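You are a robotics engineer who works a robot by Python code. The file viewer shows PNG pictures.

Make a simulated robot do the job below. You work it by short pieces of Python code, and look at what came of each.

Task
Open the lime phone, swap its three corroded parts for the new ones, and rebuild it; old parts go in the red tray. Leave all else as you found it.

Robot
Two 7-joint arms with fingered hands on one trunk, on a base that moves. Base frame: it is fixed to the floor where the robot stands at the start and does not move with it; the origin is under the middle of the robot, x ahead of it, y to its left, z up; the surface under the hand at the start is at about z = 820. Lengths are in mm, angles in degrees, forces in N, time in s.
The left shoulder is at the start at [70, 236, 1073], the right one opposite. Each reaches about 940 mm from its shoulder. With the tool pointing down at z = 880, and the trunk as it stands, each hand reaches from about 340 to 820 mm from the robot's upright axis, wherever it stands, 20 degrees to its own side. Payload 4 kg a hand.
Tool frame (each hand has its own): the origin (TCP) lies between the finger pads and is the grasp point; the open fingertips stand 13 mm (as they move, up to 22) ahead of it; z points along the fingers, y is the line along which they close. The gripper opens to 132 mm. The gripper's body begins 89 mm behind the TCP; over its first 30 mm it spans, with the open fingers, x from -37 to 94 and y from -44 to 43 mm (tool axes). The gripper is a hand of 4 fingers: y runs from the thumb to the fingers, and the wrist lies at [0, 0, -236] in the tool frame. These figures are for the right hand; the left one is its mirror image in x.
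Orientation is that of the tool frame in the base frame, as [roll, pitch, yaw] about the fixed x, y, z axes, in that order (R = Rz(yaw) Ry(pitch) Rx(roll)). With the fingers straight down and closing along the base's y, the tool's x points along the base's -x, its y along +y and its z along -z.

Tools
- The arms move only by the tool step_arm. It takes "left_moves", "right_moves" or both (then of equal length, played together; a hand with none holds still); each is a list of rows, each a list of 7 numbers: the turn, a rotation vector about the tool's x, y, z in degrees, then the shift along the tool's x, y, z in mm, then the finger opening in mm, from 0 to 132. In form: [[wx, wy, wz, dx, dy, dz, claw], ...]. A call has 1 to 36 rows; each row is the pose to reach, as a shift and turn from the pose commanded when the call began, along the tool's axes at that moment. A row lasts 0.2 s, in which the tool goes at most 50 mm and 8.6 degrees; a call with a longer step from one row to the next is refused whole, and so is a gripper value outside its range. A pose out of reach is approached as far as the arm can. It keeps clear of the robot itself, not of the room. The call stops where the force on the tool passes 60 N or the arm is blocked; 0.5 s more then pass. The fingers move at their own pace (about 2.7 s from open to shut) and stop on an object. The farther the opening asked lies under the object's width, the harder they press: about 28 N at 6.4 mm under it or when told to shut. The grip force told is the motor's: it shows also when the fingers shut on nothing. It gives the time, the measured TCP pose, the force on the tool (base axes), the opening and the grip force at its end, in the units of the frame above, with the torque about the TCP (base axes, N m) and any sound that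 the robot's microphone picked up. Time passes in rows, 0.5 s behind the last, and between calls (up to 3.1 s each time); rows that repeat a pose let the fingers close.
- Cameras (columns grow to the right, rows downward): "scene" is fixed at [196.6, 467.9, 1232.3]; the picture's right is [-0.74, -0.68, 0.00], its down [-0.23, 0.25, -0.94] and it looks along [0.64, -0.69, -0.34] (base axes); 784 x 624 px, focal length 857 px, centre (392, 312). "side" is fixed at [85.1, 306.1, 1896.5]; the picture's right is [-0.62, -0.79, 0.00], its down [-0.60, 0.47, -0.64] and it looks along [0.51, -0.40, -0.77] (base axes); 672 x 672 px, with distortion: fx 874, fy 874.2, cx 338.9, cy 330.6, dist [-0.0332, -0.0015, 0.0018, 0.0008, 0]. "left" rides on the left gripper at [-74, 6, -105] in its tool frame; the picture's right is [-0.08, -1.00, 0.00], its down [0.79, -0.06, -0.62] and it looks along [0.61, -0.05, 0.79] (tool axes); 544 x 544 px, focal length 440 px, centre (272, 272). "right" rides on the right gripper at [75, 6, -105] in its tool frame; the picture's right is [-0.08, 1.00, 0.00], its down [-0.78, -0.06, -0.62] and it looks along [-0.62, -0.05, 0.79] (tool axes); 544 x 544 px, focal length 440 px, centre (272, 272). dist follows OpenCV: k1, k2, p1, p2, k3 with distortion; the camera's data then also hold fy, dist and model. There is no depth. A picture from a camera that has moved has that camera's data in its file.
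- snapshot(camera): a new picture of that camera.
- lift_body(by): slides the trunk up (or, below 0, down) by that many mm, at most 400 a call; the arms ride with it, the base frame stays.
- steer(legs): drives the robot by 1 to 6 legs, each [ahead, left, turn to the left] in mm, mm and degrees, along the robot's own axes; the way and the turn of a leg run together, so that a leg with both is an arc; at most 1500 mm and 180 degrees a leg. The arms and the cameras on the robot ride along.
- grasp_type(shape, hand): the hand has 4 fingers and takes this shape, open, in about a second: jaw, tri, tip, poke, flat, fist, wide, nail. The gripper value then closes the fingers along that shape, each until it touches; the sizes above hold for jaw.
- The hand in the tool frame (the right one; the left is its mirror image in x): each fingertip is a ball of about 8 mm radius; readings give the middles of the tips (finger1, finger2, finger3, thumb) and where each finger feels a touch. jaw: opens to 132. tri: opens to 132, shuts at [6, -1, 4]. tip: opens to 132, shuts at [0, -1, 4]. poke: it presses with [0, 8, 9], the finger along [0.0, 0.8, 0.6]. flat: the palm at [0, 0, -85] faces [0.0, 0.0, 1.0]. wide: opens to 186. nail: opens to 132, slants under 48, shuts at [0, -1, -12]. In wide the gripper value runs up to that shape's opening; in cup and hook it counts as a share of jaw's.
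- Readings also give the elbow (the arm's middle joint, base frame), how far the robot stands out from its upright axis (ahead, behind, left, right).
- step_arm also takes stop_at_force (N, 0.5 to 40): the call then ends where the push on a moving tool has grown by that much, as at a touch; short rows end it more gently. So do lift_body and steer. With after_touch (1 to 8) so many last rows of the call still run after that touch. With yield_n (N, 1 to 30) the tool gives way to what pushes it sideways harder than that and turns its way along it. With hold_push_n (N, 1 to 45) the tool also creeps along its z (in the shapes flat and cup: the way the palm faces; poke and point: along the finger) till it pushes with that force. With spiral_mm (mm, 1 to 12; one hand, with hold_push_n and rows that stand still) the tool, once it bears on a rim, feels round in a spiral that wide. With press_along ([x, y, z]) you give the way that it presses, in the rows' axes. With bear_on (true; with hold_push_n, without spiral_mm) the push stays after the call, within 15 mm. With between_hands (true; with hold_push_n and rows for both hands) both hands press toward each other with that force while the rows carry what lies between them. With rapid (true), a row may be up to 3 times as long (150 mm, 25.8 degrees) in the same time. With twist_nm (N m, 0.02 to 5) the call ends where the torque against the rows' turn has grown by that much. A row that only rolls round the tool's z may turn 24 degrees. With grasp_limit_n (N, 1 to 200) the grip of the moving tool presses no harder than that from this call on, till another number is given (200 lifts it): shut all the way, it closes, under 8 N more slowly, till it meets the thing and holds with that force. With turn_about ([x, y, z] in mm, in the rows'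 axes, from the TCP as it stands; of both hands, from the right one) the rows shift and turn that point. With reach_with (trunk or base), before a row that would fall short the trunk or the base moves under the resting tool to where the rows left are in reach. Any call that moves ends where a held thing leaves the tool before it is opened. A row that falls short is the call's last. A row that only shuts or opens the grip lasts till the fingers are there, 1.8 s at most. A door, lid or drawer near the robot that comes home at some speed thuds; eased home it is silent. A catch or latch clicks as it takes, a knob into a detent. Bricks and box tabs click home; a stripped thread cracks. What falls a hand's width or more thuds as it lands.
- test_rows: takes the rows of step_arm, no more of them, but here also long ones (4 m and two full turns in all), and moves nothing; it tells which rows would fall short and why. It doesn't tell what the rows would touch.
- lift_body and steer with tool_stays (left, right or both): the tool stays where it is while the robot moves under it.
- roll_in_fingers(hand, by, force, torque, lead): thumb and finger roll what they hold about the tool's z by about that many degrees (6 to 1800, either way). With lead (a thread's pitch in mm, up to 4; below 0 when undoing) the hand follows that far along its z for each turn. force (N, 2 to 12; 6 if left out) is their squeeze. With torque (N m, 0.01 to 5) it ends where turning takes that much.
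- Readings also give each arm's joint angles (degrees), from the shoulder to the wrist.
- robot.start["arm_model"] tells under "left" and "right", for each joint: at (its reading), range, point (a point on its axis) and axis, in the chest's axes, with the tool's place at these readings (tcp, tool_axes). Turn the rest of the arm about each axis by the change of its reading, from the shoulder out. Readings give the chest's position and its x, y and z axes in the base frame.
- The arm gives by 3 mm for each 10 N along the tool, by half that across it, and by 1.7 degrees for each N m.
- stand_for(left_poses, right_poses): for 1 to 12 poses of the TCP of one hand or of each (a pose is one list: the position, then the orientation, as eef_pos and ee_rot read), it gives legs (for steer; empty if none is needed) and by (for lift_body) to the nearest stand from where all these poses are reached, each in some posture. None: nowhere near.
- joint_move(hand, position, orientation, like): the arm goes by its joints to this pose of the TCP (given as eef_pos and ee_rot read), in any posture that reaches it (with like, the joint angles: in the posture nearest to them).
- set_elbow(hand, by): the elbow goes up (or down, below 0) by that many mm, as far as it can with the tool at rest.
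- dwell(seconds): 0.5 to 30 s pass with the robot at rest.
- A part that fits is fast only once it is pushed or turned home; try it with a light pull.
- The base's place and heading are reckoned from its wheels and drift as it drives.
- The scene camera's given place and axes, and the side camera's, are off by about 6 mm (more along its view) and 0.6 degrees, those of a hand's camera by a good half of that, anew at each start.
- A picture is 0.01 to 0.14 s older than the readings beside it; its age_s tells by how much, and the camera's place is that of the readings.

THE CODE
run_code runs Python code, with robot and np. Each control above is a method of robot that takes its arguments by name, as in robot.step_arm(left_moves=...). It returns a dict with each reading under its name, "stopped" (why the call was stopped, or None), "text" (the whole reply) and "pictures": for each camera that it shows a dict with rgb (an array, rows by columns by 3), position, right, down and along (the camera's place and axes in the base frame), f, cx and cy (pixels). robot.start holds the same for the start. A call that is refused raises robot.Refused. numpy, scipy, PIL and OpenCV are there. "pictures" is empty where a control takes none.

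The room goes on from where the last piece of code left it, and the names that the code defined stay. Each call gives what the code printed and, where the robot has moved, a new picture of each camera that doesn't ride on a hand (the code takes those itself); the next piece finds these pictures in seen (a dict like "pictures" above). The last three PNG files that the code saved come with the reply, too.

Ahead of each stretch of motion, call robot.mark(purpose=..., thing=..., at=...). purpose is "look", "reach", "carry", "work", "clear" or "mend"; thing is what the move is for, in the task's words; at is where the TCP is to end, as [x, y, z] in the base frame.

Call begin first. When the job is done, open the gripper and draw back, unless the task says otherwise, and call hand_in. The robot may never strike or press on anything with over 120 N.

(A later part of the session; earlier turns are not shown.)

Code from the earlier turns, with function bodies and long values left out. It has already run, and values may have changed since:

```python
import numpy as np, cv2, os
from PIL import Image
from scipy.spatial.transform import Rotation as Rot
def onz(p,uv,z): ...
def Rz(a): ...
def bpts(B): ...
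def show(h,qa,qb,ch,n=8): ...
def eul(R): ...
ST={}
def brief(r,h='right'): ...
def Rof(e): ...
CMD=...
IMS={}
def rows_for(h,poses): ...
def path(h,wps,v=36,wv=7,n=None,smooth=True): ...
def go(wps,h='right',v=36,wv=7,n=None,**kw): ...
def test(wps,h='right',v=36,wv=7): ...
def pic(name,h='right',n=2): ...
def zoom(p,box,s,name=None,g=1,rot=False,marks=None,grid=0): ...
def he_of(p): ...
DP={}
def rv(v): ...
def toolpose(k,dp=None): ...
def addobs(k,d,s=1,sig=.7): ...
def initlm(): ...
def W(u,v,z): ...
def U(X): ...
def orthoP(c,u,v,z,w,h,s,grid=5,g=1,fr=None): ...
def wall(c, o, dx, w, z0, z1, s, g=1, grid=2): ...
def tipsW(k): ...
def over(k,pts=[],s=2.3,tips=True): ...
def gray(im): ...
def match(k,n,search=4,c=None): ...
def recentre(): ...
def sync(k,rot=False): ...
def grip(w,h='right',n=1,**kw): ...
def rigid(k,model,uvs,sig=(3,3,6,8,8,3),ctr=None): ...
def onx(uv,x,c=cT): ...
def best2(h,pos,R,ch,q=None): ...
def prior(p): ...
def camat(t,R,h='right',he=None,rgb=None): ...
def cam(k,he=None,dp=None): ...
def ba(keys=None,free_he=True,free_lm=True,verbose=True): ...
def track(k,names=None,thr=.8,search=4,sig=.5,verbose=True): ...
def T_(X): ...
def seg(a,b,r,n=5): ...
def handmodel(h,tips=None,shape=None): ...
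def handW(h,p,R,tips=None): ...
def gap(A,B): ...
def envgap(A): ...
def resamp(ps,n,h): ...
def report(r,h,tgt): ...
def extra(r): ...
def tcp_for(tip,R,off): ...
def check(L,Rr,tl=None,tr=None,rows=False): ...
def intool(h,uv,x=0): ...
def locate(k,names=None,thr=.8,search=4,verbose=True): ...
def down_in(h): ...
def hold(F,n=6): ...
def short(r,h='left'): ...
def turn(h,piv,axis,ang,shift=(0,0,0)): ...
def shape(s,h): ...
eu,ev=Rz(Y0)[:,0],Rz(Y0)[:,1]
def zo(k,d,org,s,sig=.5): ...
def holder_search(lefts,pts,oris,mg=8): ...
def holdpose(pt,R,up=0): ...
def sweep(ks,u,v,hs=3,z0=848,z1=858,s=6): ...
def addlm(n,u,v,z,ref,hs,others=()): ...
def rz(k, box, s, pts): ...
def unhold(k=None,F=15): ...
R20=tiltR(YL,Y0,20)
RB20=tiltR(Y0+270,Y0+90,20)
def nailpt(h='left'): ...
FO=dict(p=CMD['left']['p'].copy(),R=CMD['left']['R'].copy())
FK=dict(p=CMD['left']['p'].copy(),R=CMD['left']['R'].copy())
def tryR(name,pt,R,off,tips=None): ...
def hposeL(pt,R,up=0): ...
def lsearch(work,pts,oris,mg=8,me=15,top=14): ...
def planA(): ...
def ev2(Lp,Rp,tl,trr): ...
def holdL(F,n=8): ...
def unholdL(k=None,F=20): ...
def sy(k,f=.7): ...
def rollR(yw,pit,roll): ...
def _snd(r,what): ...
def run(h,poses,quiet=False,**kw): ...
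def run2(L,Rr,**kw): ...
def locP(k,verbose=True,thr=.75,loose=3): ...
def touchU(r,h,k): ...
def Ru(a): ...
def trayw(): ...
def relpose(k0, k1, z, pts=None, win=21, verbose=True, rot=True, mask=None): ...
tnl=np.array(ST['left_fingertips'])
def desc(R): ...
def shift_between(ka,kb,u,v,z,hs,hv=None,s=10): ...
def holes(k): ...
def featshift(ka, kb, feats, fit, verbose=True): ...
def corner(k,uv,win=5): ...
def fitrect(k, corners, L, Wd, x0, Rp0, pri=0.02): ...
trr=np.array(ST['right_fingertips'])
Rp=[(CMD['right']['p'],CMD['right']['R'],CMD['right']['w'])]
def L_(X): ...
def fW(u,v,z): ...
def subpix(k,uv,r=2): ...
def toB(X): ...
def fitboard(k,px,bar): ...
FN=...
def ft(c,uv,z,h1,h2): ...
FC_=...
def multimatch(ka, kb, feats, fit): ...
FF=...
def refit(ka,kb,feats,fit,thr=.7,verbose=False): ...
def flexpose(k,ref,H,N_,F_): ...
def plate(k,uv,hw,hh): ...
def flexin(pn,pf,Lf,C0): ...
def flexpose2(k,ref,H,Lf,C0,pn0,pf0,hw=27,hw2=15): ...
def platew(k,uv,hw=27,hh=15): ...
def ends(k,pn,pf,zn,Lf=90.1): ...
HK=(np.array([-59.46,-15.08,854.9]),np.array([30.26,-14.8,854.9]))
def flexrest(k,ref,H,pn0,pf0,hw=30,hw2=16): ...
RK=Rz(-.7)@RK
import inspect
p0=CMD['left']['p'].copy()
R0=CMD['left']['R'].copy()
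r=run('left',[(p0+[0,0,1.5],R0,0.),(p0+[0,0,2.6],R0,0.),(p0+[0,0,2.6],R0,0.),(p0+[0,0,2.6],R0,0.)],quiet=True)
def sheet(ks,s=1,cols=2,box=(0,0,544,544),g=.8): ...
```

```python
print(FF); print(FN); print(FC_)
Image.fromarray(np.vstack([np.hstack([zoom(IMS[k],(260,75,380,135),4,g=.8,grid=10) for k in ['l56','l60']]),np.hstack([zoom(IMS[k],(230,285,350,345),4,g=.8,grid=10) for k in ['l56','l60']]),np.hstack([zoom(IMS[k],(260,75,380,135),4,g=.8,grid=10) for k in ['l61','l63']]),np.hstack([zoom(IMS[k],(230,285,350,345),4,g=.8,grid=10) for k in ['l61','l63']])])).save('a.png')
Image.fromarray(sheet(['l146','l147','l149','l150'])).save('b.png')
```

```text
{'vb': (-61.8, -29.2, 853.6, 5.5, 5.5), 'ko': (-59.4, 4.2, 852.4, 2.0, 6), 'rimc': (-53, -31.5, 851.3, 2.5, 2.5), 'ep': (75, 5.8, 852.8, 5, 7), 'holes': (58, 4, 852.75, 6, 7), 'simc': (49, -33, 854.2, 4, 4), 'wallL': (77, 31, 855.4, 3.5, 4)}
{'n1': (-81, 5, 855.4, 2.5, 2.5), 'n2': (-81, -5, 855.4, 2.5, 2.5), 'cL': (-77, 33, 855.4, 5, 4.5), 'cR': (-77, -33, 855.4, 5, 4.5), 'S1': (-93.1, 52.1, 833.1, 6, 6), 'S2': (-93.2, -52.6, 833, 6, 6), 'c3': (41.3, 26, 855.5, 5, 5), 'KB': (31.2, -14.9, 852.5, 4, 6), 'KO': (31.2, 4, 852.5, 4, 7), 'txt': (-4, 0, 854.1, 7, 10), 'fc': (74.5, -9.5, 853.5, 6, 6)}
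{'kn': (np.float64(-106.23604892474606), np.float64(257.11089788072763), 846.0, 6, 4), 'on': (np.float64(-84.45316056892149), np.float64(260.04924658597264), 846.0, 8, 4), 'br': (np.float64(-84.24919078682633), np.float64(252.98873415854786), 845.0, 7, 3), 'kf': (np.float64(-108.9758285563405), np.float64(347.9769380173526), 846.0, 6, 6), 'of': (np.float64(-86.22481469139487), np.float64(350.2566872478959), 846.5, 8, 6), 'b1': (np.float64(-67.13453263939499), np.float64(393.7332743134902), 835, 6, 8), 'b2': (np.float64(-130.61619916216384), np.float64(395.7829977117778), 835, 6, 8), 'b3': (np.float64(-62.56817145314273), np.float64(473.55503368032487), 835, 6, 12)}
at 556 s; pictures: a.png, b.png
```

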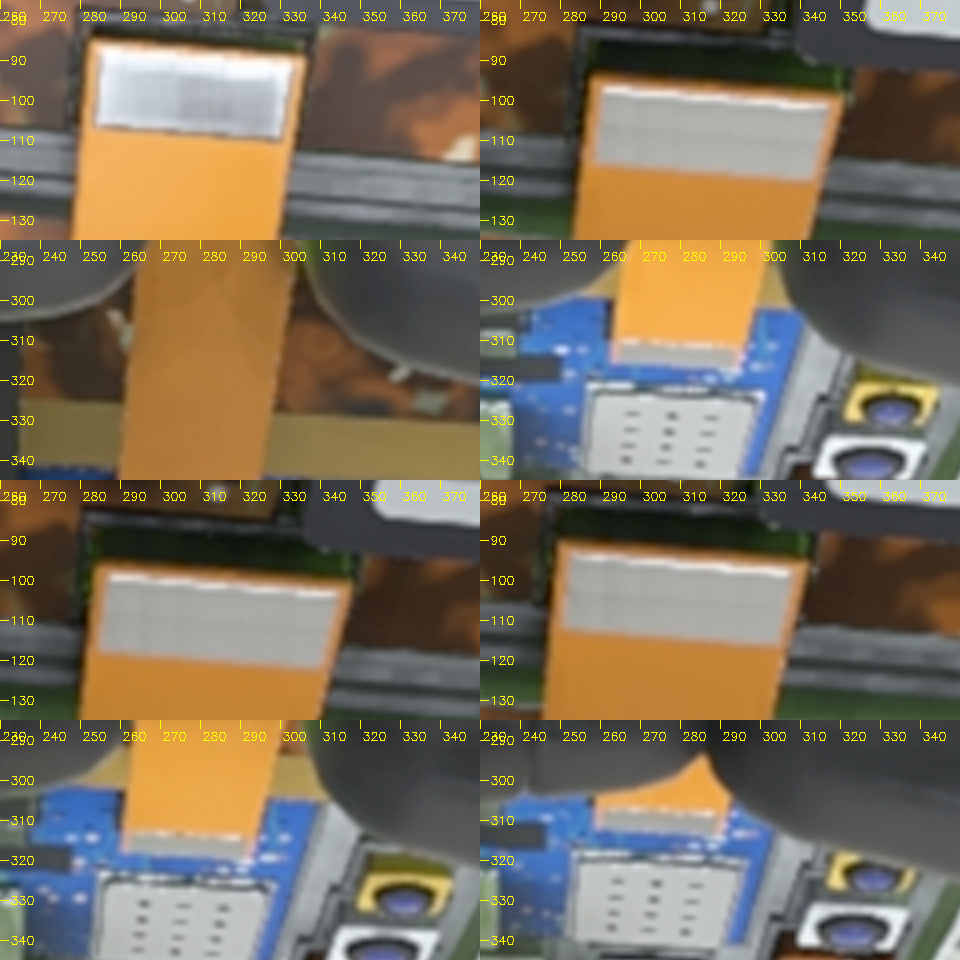

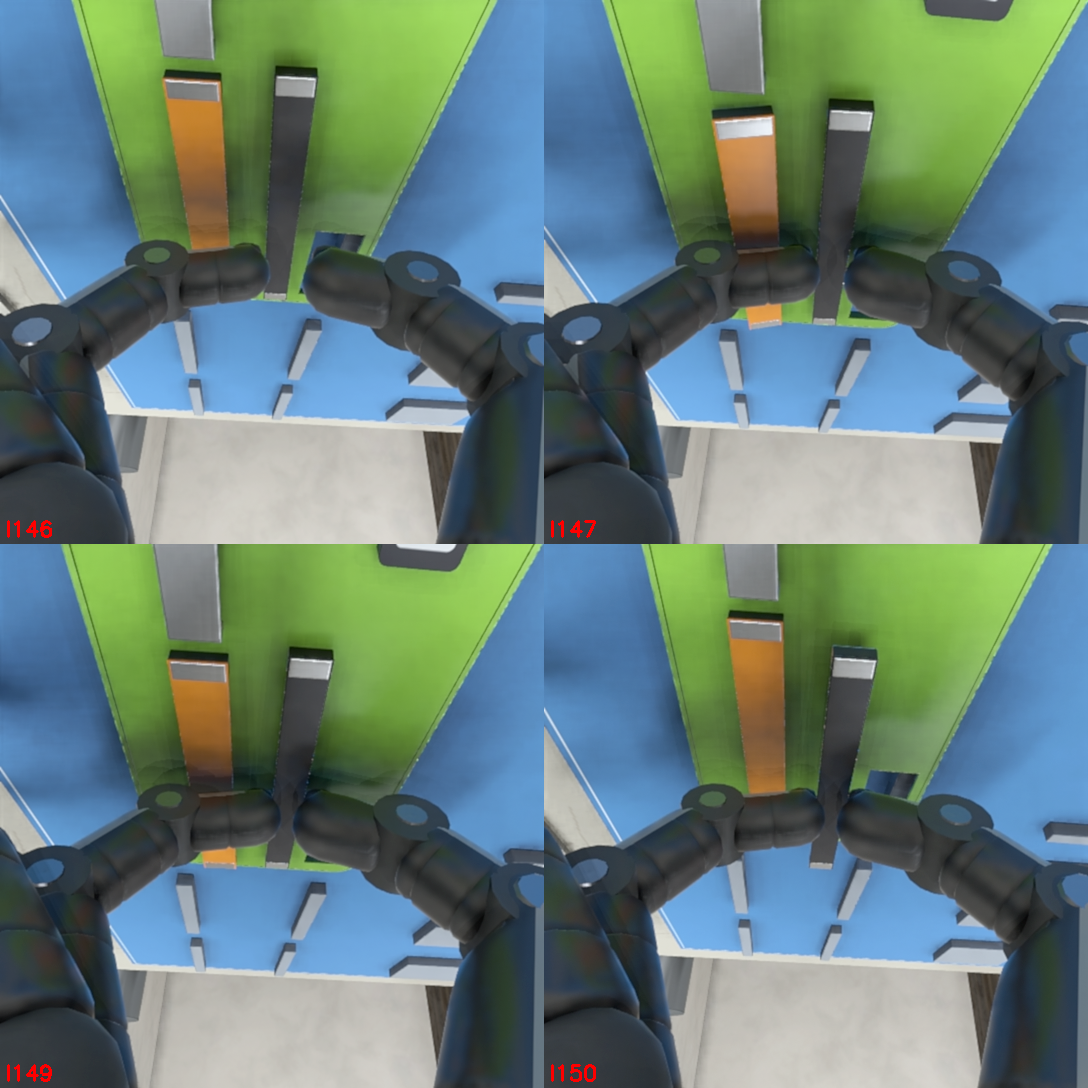

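```python
FO_=[n for n in FF if n not in('wallL','ko')]
for k,pn0,pf0 in [('l60',(318,108),(278,313)),('l61',(312,110),(275,316)),('l63',(306,105),(274,310))]:
    t,R=refit('l71',k,FF,FO_,verbose=True); c=cam(k)
    pn=plate(k,pn0,36,15); pf=plate(k,pf0,20,6); a,b=U(onz(c,pn,854.9)),U(onz(c,pf,854.9))
    print(k,pn.round(1),pf.round(1),a.round(2),b.round(2),np.linalg.norm(a-b).round(2),U(t).round(2))
for k,pn0,pf0 in [('l150',(211,85),None),('l146',(193,91),None),('l149',(198,127),(219,320)),('l70',(304,83),(275,293)),('l69',(310,110),(279,315))]:
    c=cam(k); pn=plate(k,pn0,36,15); print(k,pn.round(1),U(onz(c,pn,846)).round(2),end=' ')
    if pf0: pf=plate(k,pf0,20,6); print(pf.round(1),U(onz(c,pf,846)).round(2),end='')
    print()
```

```text
[('vb', array([-0.02,  0.01,  0.74])), ('rimc', array([ 0.03, -0.01,  0.79])), ('ep', array([0.01, 0.08, 0.87])), ('holes', array([-0.02, -0.08,  0.87]))]
l60 [317.3 107.7] [279.8 313.2] [-59.47   3.47 854.9 ] [ 30.28   4.16 854.9 ] 89.75 [ -7.77   2.13 853.82]
[('rimc', array([-0.01,  0.  ,  0.83])), ('ep', array([-0.2 ,  0.03,  0.94])), ('holes', array([-0.11, -0.08,  0.87])), ('simc', array([ 0.31, -0.02,  0.73]))]
l61 [314.  109.6] [277.9 316. ] [-59.43   3.45 854.9 ] [ 30.29   4.29 854.9 ] 89.72 [ -7.13   2.93 852.35]
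[('vb', array([-0.02,  0.01,  0.76])), ('rimc', array([ 0.04, -0.02,  0.84])), ('ep', array([0.02, 0.07, 0.89])), ('holes', array([-0.05, -0.08,  0.89]))]
l63 [309.  104.1] [275.9 309.9] [-59.5    3.48 854.9 ] [ 30.28   4.31 854.9 ] 89.79 [ -8.27   3.69 855.32]
l150 [211.3  86. ] [-84.73 259.42 846.  ] 
l146 [192.4  89.8] [-84.63 259.8  846.  ] 
l149 [198.4 127.2] [-84.5  260.33 846.  ] [219.2 321.1] [-85.88 350.8  846.  ]
l70 [304.   82.9] [-84.5  260.37 846.  ] [275.4 293.8] [-85.88 350.93 846.  ]
l69 [311.  109.7] [-84.66 260.28 846.  ] [278.4 315.6] [-86.12 350.43 846.  ]
at 556 s; pictures: none, as the robot has not moved
```

```python
HO=(np.array([-59.47,3.47,854.9]),np.array([30.28,4.25,854.9]))
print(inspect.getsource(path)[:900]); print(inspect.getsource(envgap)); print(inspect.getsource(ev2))
print(np.degrees(Rot.from_matrix(RK@R20.T).as_rotvec()), np.degrees(Rot.from_matrix(FO['R']@R20.T).as_rotvec()))
RO=Rz(90.89-.3)@RK
p0=CMD['left']['p'].copy(); R0=CMD['left']['R'].copy()
print(tnl, Rp)
```

```text
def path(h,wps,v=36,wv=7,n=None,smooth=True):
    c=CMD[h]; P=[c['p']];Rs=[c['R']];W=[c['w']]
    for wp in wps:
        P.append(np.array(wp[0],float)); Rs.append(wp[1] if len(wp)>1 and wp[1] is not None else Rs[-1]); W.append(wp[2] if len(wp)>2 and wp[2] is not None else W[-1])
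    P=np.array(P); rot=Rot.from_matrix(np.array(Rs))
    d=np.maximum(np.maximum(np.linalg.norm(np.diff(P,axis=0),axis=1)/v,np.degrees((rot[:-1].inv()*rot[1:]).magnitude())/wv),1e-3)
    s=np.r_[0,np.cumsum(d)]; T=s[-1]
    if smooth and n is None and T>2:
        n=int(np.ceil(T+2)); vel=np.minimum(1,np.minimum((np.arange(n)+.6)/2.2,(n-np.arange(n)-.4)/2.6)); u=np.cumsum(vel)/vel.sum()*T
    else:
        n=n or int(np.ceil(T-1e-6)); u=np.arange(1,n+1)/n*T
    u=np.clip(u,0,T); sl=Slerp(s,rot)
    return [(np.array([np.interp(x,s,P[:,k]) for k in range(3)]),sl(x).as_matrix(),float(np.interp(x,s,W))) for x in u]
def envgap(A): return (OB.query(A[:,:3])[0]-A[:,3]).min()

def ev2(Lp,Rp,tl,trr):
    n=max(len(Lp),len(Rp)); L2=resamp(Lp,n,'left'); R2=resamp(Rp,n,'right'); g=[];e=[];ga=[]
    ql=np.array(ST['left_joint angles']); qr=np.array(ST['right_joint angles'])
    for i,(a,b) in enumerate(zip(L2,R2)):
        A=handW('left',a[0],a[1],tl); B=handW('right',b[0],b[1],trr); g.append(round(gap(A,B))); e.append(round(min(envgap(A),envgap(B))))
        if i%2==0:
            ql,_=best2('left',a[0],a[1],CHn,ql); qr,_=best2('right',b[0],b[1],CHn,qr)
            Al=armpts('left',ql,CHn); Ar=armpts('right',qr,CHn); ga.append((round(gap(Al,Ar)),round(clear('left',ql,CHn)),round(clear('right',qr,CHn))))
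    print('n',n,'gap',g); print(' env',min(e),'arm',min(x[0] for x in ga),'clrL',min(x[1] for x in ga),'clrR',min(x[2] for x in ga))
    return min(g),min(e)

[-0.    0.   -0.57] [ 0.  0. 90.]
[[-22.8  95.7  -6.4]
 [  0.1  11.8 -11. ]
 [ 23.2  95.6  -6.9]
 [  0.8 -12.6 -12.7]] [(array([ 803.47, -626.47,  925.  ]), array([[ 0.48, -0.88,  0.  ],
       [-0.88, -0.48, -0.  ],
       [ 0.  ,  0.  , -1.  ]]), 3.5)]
at 556 s; pictures: none, as the robot has not moved
```

```python
tgt=W(-84.7,311.5,852.5)
Lp=path('left',[(W(-12.5,-14,872),R0,6),(W(-40,40,900),Rz(15)@R20,11),(W(-86,270,890),Rz(80)@R20,11),(W(-85,309,866),RB20,11),(tgt,RB20,11)])
print(len(Lp)); ok=check(Lp,Rp,tnl,trr,rows=True)
if ok:
    robot.mark(purpose='reach',thing='orange flex cable',at=tgt.round(1).tolist())
    r=run('left',Lp+[Lp[-1]],quiet=True); short(r)
    p=pic('l172','left',4); Image.fromarray(zoom(p,(100,0,460,400),2.5,g=.8,grid=20)).save('a.png')
```

```text
16
rows 16 hand gap min 125 end 381 env L 17 R 140
['every row is in reach']
U [-86.2 313.4 853.9] F [-0.4, 0.1, 0.0] w 10.6 g 0.1 oF 0.2 []
at 560 s; pictures: scene, side, a.png
```

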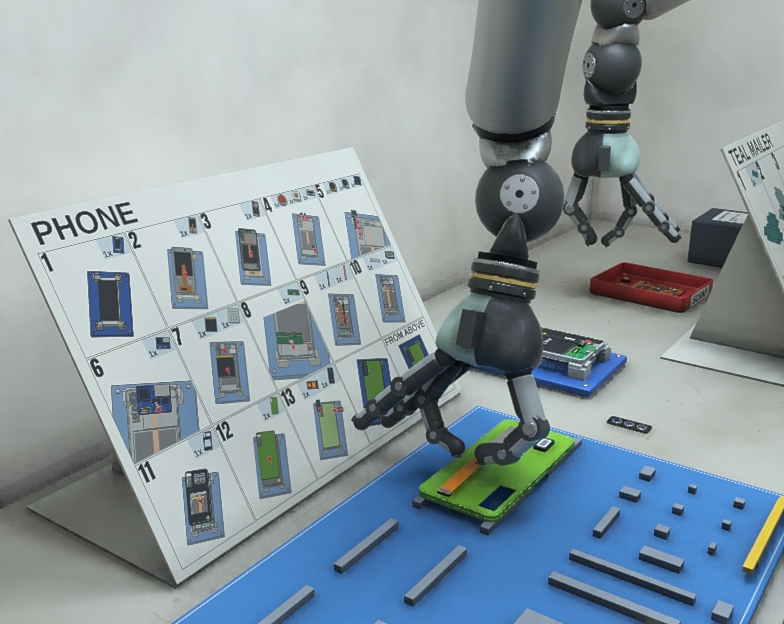

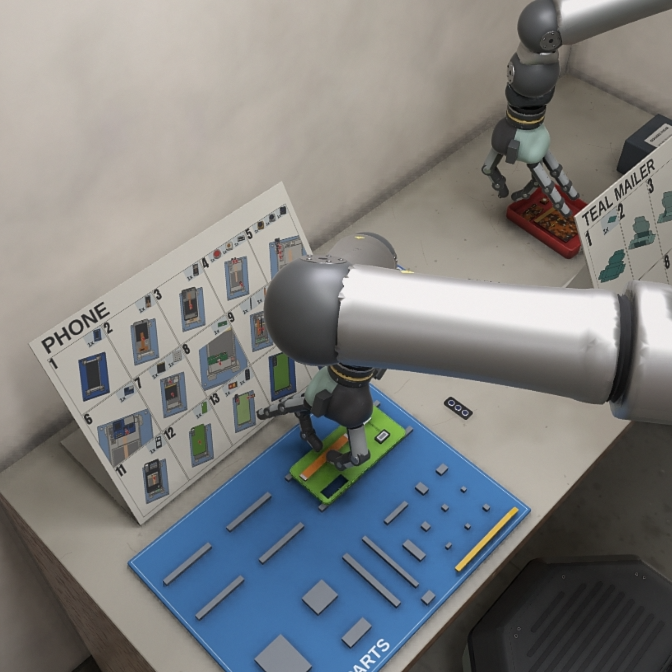

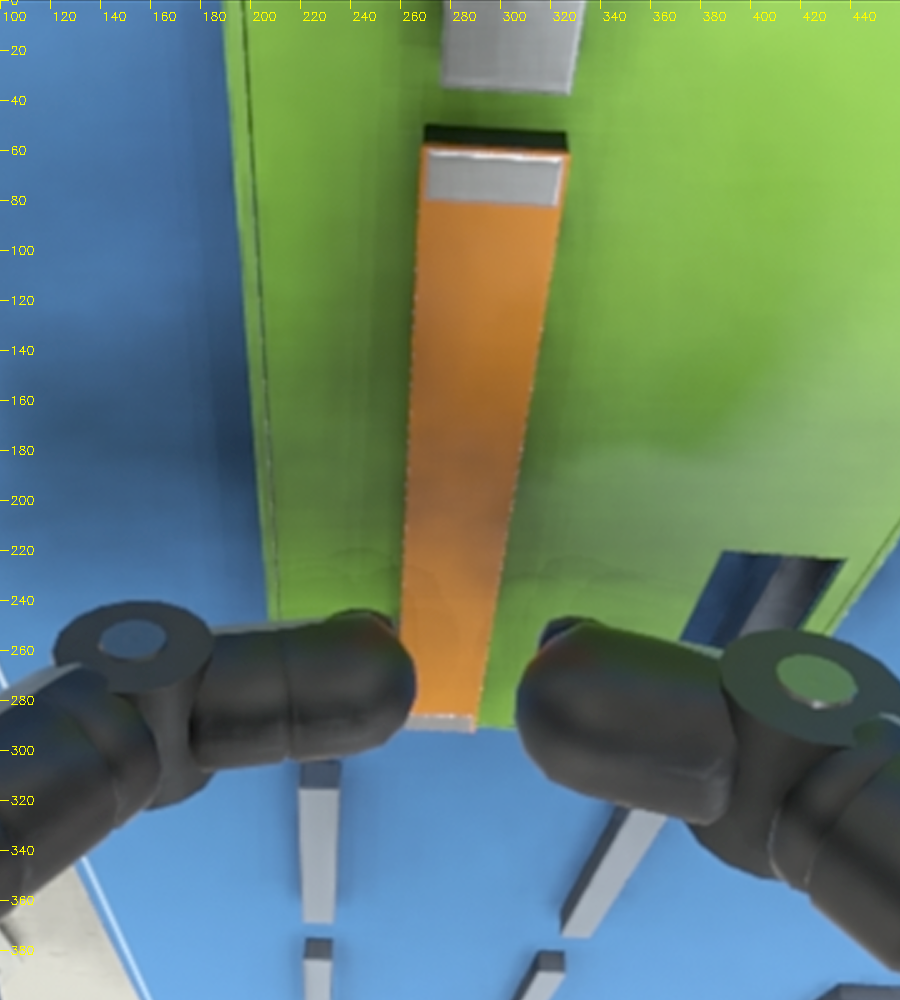

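```python
k='l172'; c=cam(k); t,R=toolpose(k)
pn=plate(k,(297,71),34,15); pf=plate(k,(276,289),18,5); print(pn,pf,U(onz(c,pn,846.3)).round(2),U(onz(c,pf,846.3)).round(2),U(t).round(2))
try:
    t,R=refit('l70',k,FC_,['on','br','of','b1','b2','b3'],verbose=True); print(U(t).round(2),np.degrees(Rot.from_matrix(R@RB20.T).as_rotvec()))
    c=cam(k); print(U(onz(c,pn,846.3)).round(2),U(onz(c,pf,846.3)).round(2))
except Exception as e: print(e)
```

```text
[297.89  70.63] [276.07 288.71] [-83.57 258.45 846.3 ] [-85.97 347.25 846.3 ] [-85.9  311.69 854.11]
[]
[-85.9  311.69 854.11] [-0.08  0.3  -0.04]
[-83.57 258.45 846.3 ] [-85.97 347.25 846.3 ]
at 560 s; pictures: none, as the robot has not moved
```

```python
multimatch('l70','l172',FC_,['on','br','of','b1','b2','b3'])
t,R=refit('l70',k,FC_,['on','br','of','b1','b2','b3'],verbose=True); print(U(t).round(2),np.degrees(Rot.from_matrix(R@RB20.T).as_rotvec()))
for kk,a,b in [(k,pn,pf),('l70',(304,82.9),(275.4,293.8))]:
    c=cam(kk); print(U(onz(c,a,846.5)).round(2),U(onz(c,b,846.5)).round(2))
print(U(CMD['left']['p']))
```

```text
kn  [ 0.55 -0.53  0.31]
  on * [-0.07  0.03  0.96]
  br * [ 0.07 -0.03  0.89]
  kf  [1.   1.   0.38]
  of * [ 0.26 -0.26  0.15]
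  b1 * [-0.11  0.05  0.8 ]
  b2 * [0.15 0.37 0.56]
  b3 * [ 0.14 -0.16  0.77]
l172 tool [-86.69 312.86 855.05] ref [-85.54 310.68 854.23] rot [ 0.12  0.31 -0.46]
[('on', array([-0.07,  0.03,  0.96])), ('br', array([ 0.08, -0.02,  0.89])), ('b1', array([-0.12,  0.02,  0.8 ])), ('b3', array([ 0.16, -0.07,  0.77]))]
[-86.71 313.   854.87] [ 0.1   0.28 -0.18]
[-84.53 260.05 846.5 ] [-86.76 349.76 846.5 ]
[-84.44 260.04 846.5 ] [-85.83 350.   846.5 ]
[-84.7 311.5 852.5]
at 560 s; pictures: none, as the robot has not moved
```

```python
tgt=W(-84.0,311.3,843.6)
robot.mark(purpose='reach',thing='orange flex cable',at=tgt.round(1).tolist())
r=run('left',[(W(-83.9,311.3,849.5),RB20,14.),(W(-83.9,311.3,846),RB20,14.),(tgt,RB20,14.),(tgt,RB20,14.)],quiet=True,stop_at_force=3); short(r)
k='l173'; p=pic(k,'left',4); multimatch('l70',k,FC_,['on','br','of','b1','b2','b3'])
Image.fromarray(zoom(p,(100,0,460,400),2.5,g=.8,grid=20)).save('a.png')
```

```text
U [-84.4 310.8 846.4] F [0.2, -0.4, 0.5] w 13.7 g 0.0 oF 0.1 []
  kn  [ 0.62 -1.    0.41]
  on * [-0.03 -0.05  0.96]
  br * [0.03 0.04 0.9 ]
  kf  [-0.92  1.    0.24]
  of * [0.11 0.14 0.56]
  b1 * [-0.    0.3   0.89]
  b2 * [-0.39 -0.04  0.63]
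  b3 * [0.05 1.   0.75]
l173 tool [-85.44 310.74 846.89] ref [-85.54 310.68 854.23] rot [ 0.08  0.3  -0.45]
at 561 s; pictures: scene, side, a.png
```

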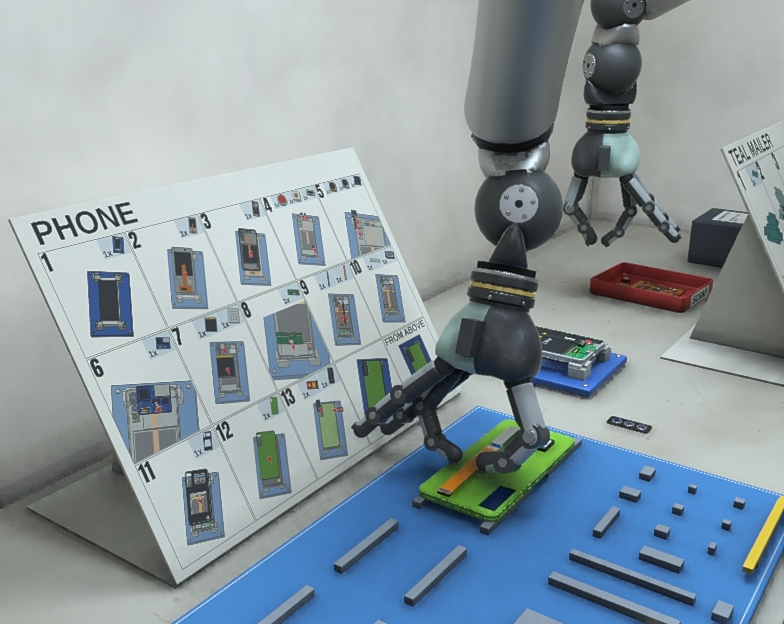

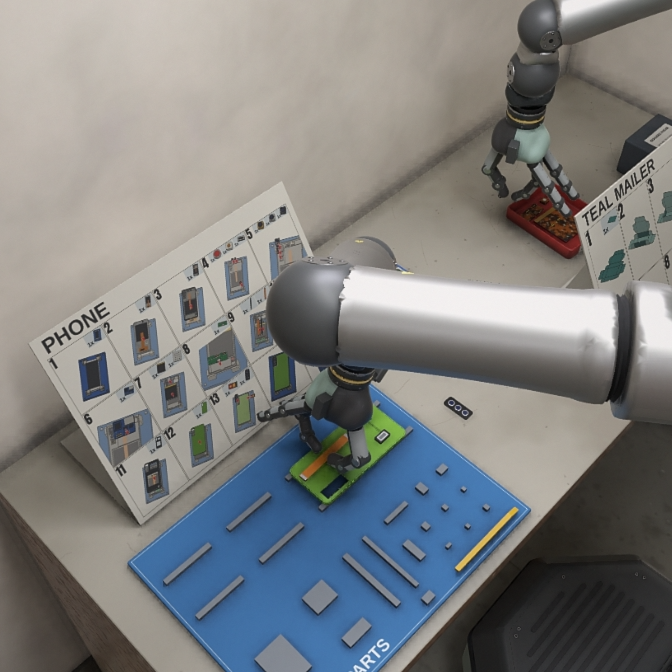

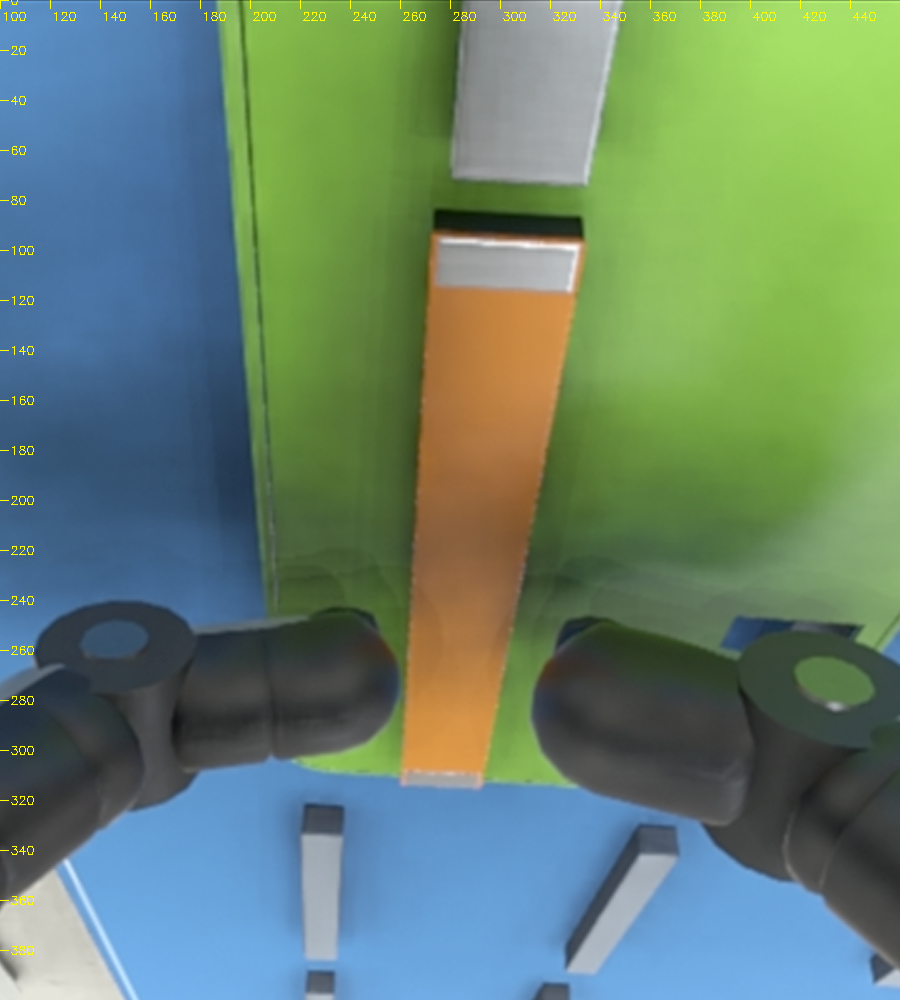

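```python
tgt=W(-83.1,311.5,841.7)
r=run('left',[(tgt,RB20,10.5),(tgt,RB20,10.5)],quiet=True); short(r)
k='l174'; p=pic(k,'left',4); multimatch('l70',k,FC_,['on','br','of','b1','b2','b3'])
Image.fromarray(zoom(p,(100,0,460,400),2.5,g=.8,grid=20)).save('a.png')
```

```text
U [-85.4 310.7 842.9] F [0.0, 0.0, 0.4] w 11.8 g 0.1 oF -0.2 []
  kn  [ 1.   -1.    0.35]
  on * [-0.04 -0.07  0.97]
  br * [0.02 0.04 0.91]
  kf  [-1.   -0.7   0.21]
  of * [0.03 0.38 0.56]
  b1 * [0.09 0.45 0.87]
  b2 * [-0.47  0.16  0.55]
  b3 * [-0.09 -0.88  0.73]
l174 tool [-85.55 310.13 845.09] ref [-85.54 310.68 854.23] rot [ 0.04  0.28 -0.43]
at 561 s; pictures: scene, side, a.png
```

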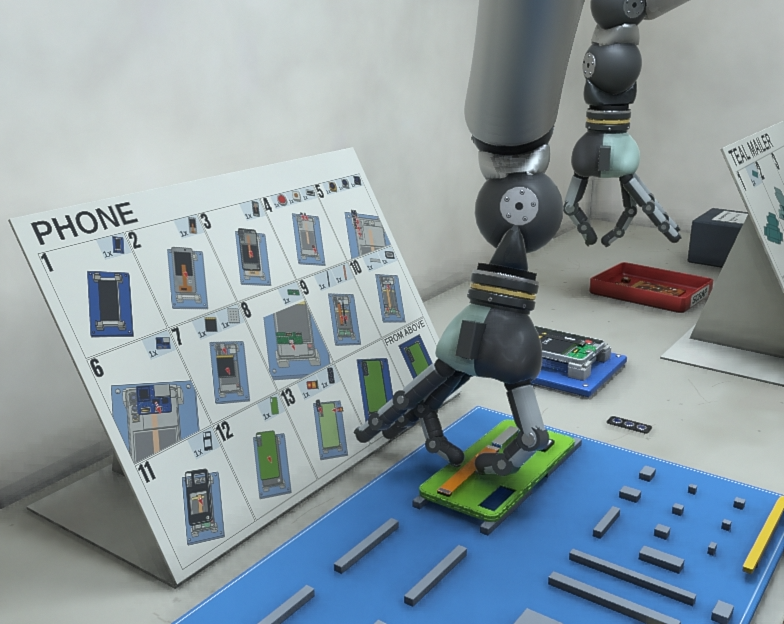

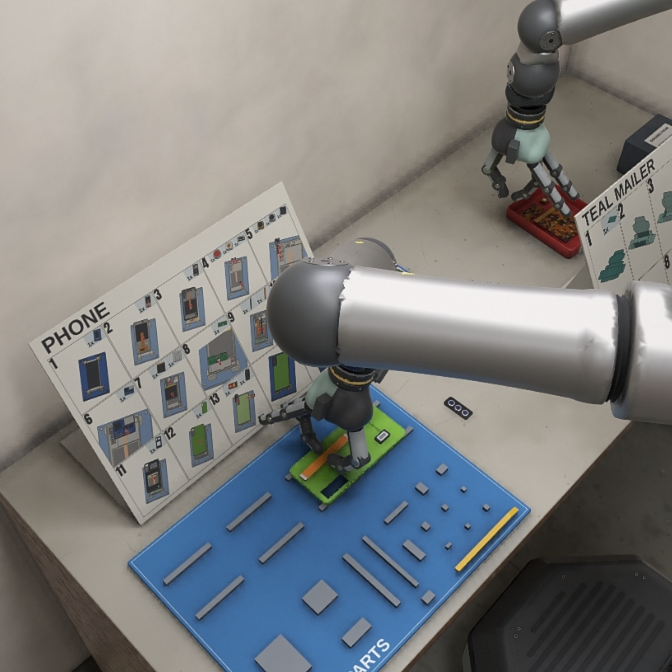

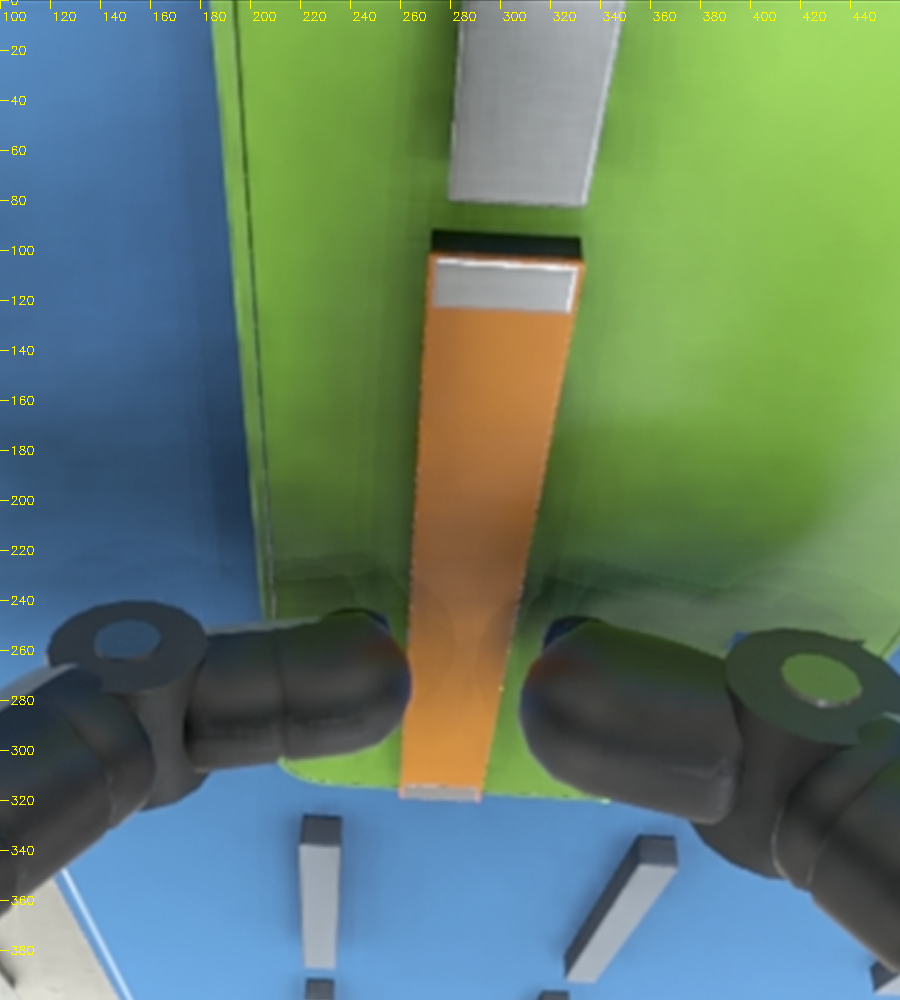

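```python
tgt=W(-82.9,311.5,841.5)
r=run('left',[(tgt,RB20,0.)]*5,quiet=True,grasp_limit_n=1.5); short(r)
k='l175'; p=pic(k,'left',4); multimatch('l70',k,FC_,['br','b1','b2','b3'])
Image.fromarray(zoom(p,(100,0,460,400),2.5,g=.8,grid=20)).save('a.png')
```

```text
U [-86.3 310.9 843.6] F [-0.7, 0.3, 0.2] w 5.6 g 1.8 oF 0.0 ['left_mean force: [-0.02, 0.05, 0.14]', 'left_touch: [-, [-3.6, 5.2, -3.0], -, [-2.7, -6.3, -3.6]]']
  kn  [ 1.   -1.    0.31]
  on  [-1.    0.02  0.75]
  br * [ 0.01 -0.    0.89]
  kf  [-1.   -1.    0.19]
  of  [1.   0.52 0.16]
  b1 * [0.05 0.29 0.82]
  b2 * [-0.26  0.17  0.53]
  b3 * [-0.05 -0.66  0.69]
l175 tool [-85.98 310.8  843.68] ref [-85.54 310.68 854.23] rot [ 0.23  0.33 -0.47]
at 563 s; pictures: scene, side, a.png
```

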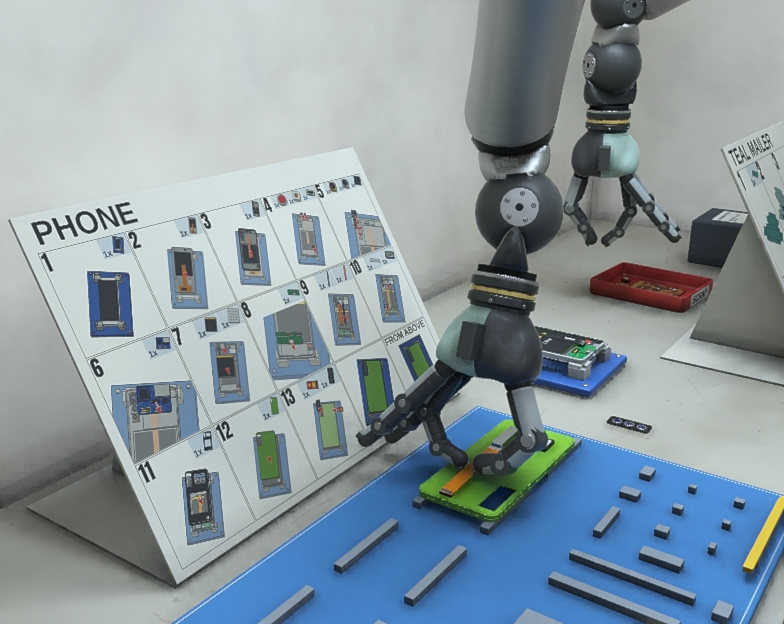

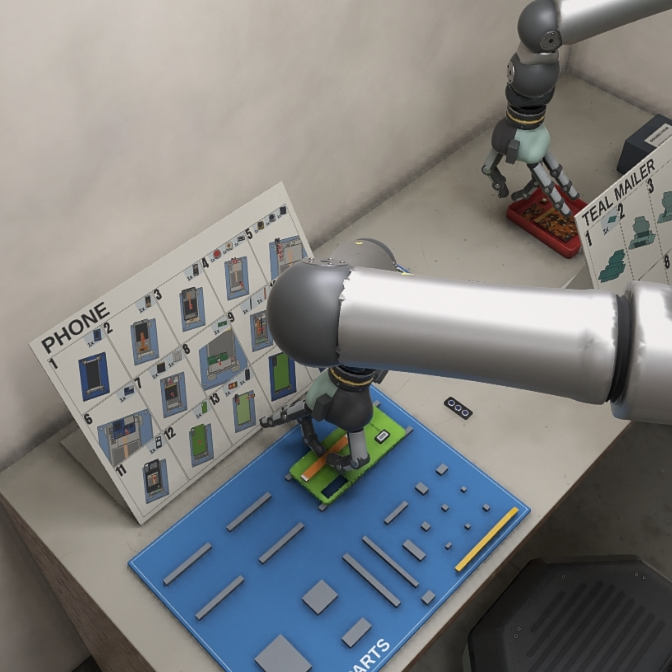

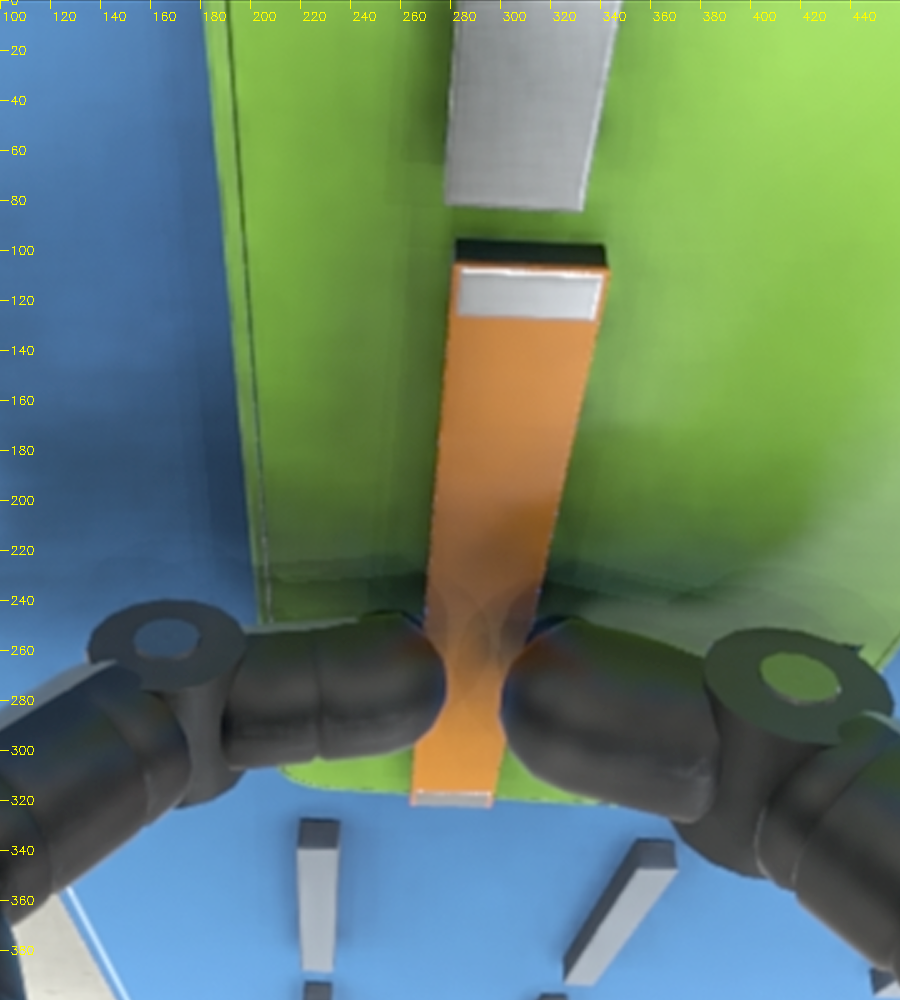

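```python
k='l175'; pn=plate(k,(311,118),36,15); pf=plate(k,(280,319),20,5); print(pn,pf)
t,R=toolpose(k); c=cam(k); A,B=onz(c,pn,846.5),onz(c,pf,846.5); print(U(A),U(B),np.linalg.norm(A-B))
OC=R.T@((A+B)/2-t); print(OC,(A+B)/2-t)
N_,F_=flexin(pn,pf,89.75,OC); print(N_,F_)
d=R20@(F_-N_); yaw=np.degrees(np.arctan2(d@ev,d@eu)); print('yaw',yaw,'pitch',np.degrees(d[2]/89.75))
RP=Rz(.5-yaw)@R20
Mid=W(*(HO[0]+HO[1])/2); tp=Mid-RP@((N_+F_)/2); print(U(tp))
tgt=tp+[0,0,4.5]
p0=np.array(ST['left_eef_pos'])
Lp=path('left',[(p0+[0,0,8],RB20,0)],n=2)+[]
CM=dict(CMD['left']); CMD['left'].update(p=Lp[-1][0])
Lp+=path('left',[(W(-86,305,872),RB20,0),(W(-84,262,892),Rz(78)@R20,0),(W(-34,50,895),Rz(12)@R20,0),(tgt+[0,0,16],RP,0),(tgt,RP,0)],v=28,wv=6)
CMD['left'].update(CM)
print(len(Lp)); ok=check(Lp,Rp,tnl,trr,rows=True)
if ok:
    robot.mark(purpose='carry',thing='orange flex cable',at=tp.round(1).tolist())
    r=run('left',Lp+[Lp[-1]],quiet=True); short(r)
    p=pic('l176','left',4); Image.fromarray(zoom(p,(130,0,490,400),2.5,g=.8,grid=20)).save('a.png')
```

```text
[311.88 117.09] [280.45 319.13]
[-86.74 259.94 846.5 ] [-88.11 350.36 846.5 ] 90.4272211512165
[-4.33 -1.44 -4.59] [-0.56 -5.8   2.82]
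[-46.66  -0.64 -19.91] [37.71 -2.23 10.63]
yaw 1.0104380358887157 pitch 0.09878352813719432
[ -8.81   2.37 852.07]
21
rows 21 hand gap min 141 end 143 env L 14 R 140
['every row is in reach']
U [-10.9   2.7 855.7] F [-0.3, 0.6, 0.5] w 5.6 g 1.1 oF -0.7 ['left_touch: [-, [-3.2, 5.6, -3.1], -, [-2.7, -7.0, -3.4]]']
at 568 s; pictures: scene, side, a.png
```

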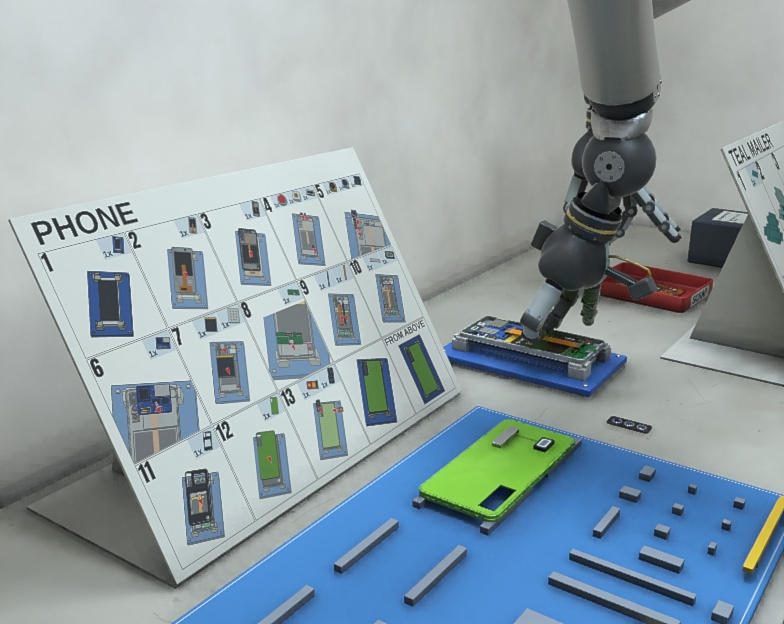

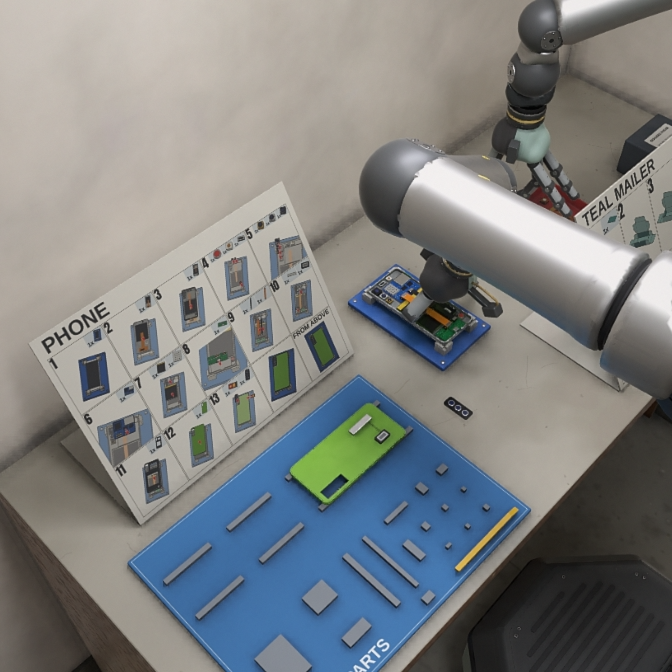

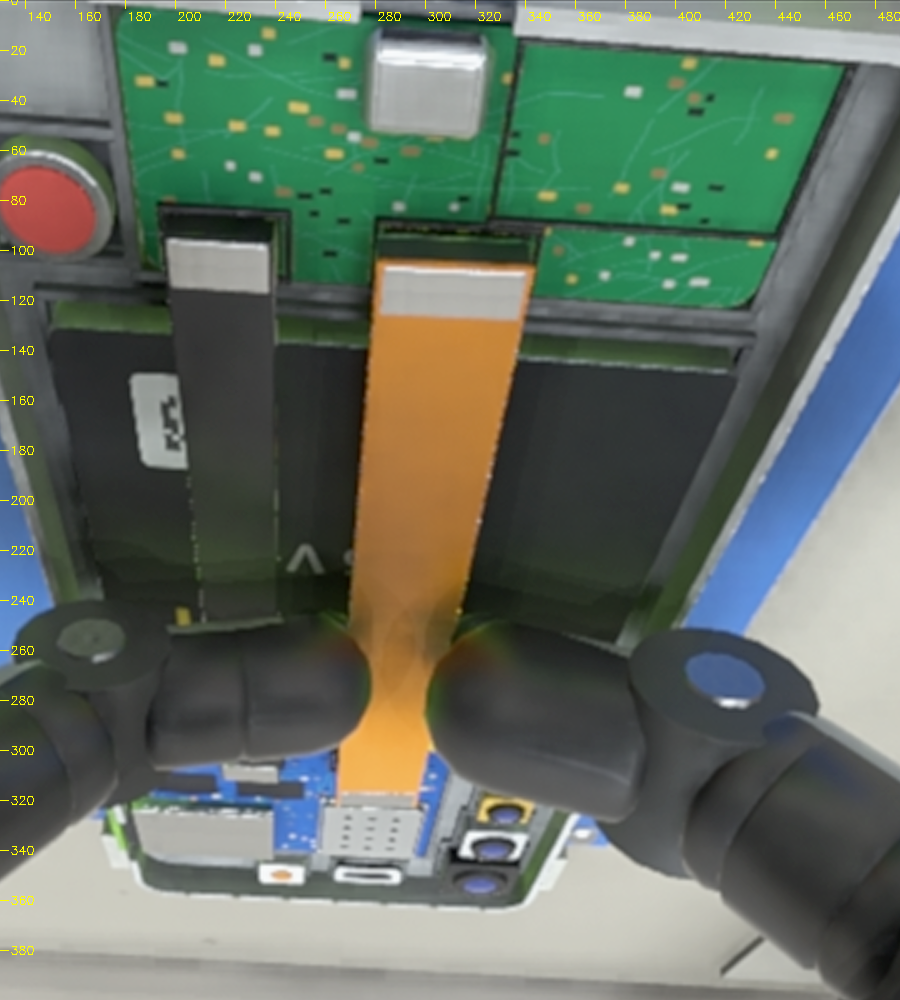

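```python
FG={'vb':FF['vb'],'kn':(-59.5,-15.3,854.9,4,6),'sb1':(-70,-14,851.4,5,6),'sb2':(-68,20,851.4,6,7),'sb3':(-59,20,851.4,3,7),'usb':(-73,0,853.9,4,6),'ep':FF['ep'],'holes':(62,4,852.75,5,7),'fc':(74.5,-9.5,853.5,6,6),'c2':(56,26,855,6,6),'sh':(55,-22,853.5,8,9)}
def farend(k,uv):
    im=IMS[k]['rgb'].astype(np.float32); o=im[...,0]-im[...,2]; x,y=int(round(uv[0])),int(round(uv[1]))
    col=o[y-12:y+5,x-8:x+9].mean(1); hi=np.median(col[:5]); lo=np.median(np.sort(col)[:3]); th=(hi+lo)/2
    i=np.nonzero(col<th)[0][0]; yy=y-12+i-1+(col[i-1]-th)/(col[i-1]-col[i])
    xs=[]
    for r_ in range(int(yy)-5,int(yy)-1):
        row=im[r_,x-24:x+25,0]-im[r_,x-24:x+25,2]; h_=np.median(row[18:31]); 
        a=24; 
        while row[a]>h_*.35: a-=1
        b=24
        while row[b]>h_*.35: b+=1
        xs.append(x-24+((a+(h_*.35-row[a])/(row[a+1]-row[a]))+(b-(h_*.35-row[b])/(row[b-1]-row[b])))/2)
    return np.array([np.mean(xs),yy])
dF=np.array([280.45,319.13])-farend('l175',(280,319)); print(dF)
def ophone(k,ref='l171',fit=None):
    locP(k,thr=.7,verbose=False); fit=fit or list(FG)
    import io,contextlib
    with contextlib.redirect_stdout(io.StringIO()): multimatch(ref,k,FG,fit)
    return refit(ref,k,FG,fit,verbose=True)
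def opose(k,pn0=(311,117),pf0=(281,319),C0=None):
    t,R=ophone(k); pn=plate(k,pn0,36,15); pf=farend(k,pf0)+dF
    N_,F_=flexin(pn,pf,89.75,OC if C0 is None else C0); a,b=U(t+R@N_),U(t+R@F_)
    print(k,pn.round(1),pf.round(1),'tool',U(t).round(2),'in-hand: near',(a-HO[0]).round(2),'far',(b-HO[1]).round(2))
    c=cam(k)
    for z in (854.9,855.85,856.8): print(z,'near',(U(onz(c,pn,z))-HO[0])[:2].round(2),'far',(U(onz(c,pf,z))-HO[1])[:2].round(2))
    p=IMS[k]; Image.fromarray(np.vstack([zoom(p,(250,75,370,145),8,g=.7,grid=10),zoom(p,(220,290,340,345),8,g=.7,grid=10)])).save('a.png')
opose('l176')
```

```text
[-0.92  2.24]
[('kn', array([-0.04, -0.06,  0.94])), ('sb1', array([-0.03, -0.08,  0.98])), ('sb2', array([ 0.02, -0.05,  0.95])), ('sb3', array([ 0.04, -0.06,  0.97])), ('usb', array([0.01, 0.2 , 0.82])), ('ep', array([ 0.03, -0.04,  0.91])), ('fc', array([-0.05,  0.03,  0.93])), ('c2', array([-0.01,  0.2 ,  0.73]))]
l176 [310.7 116.6] [280.3 318.7] tool [-10.98   2.32 856.17] in-hand: near [-2.33 -0.36  4.3 ] far [-2.34 -0.1   3.95]
854.9 near [1.05 0.19] far [5.73 0.45]
855.85 near [0.3  0.07] far [3.79 0.32]
856.8 near [-0.44 -0.05] far [1.86 0.19]
at 568 s; pictures: a.png
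```

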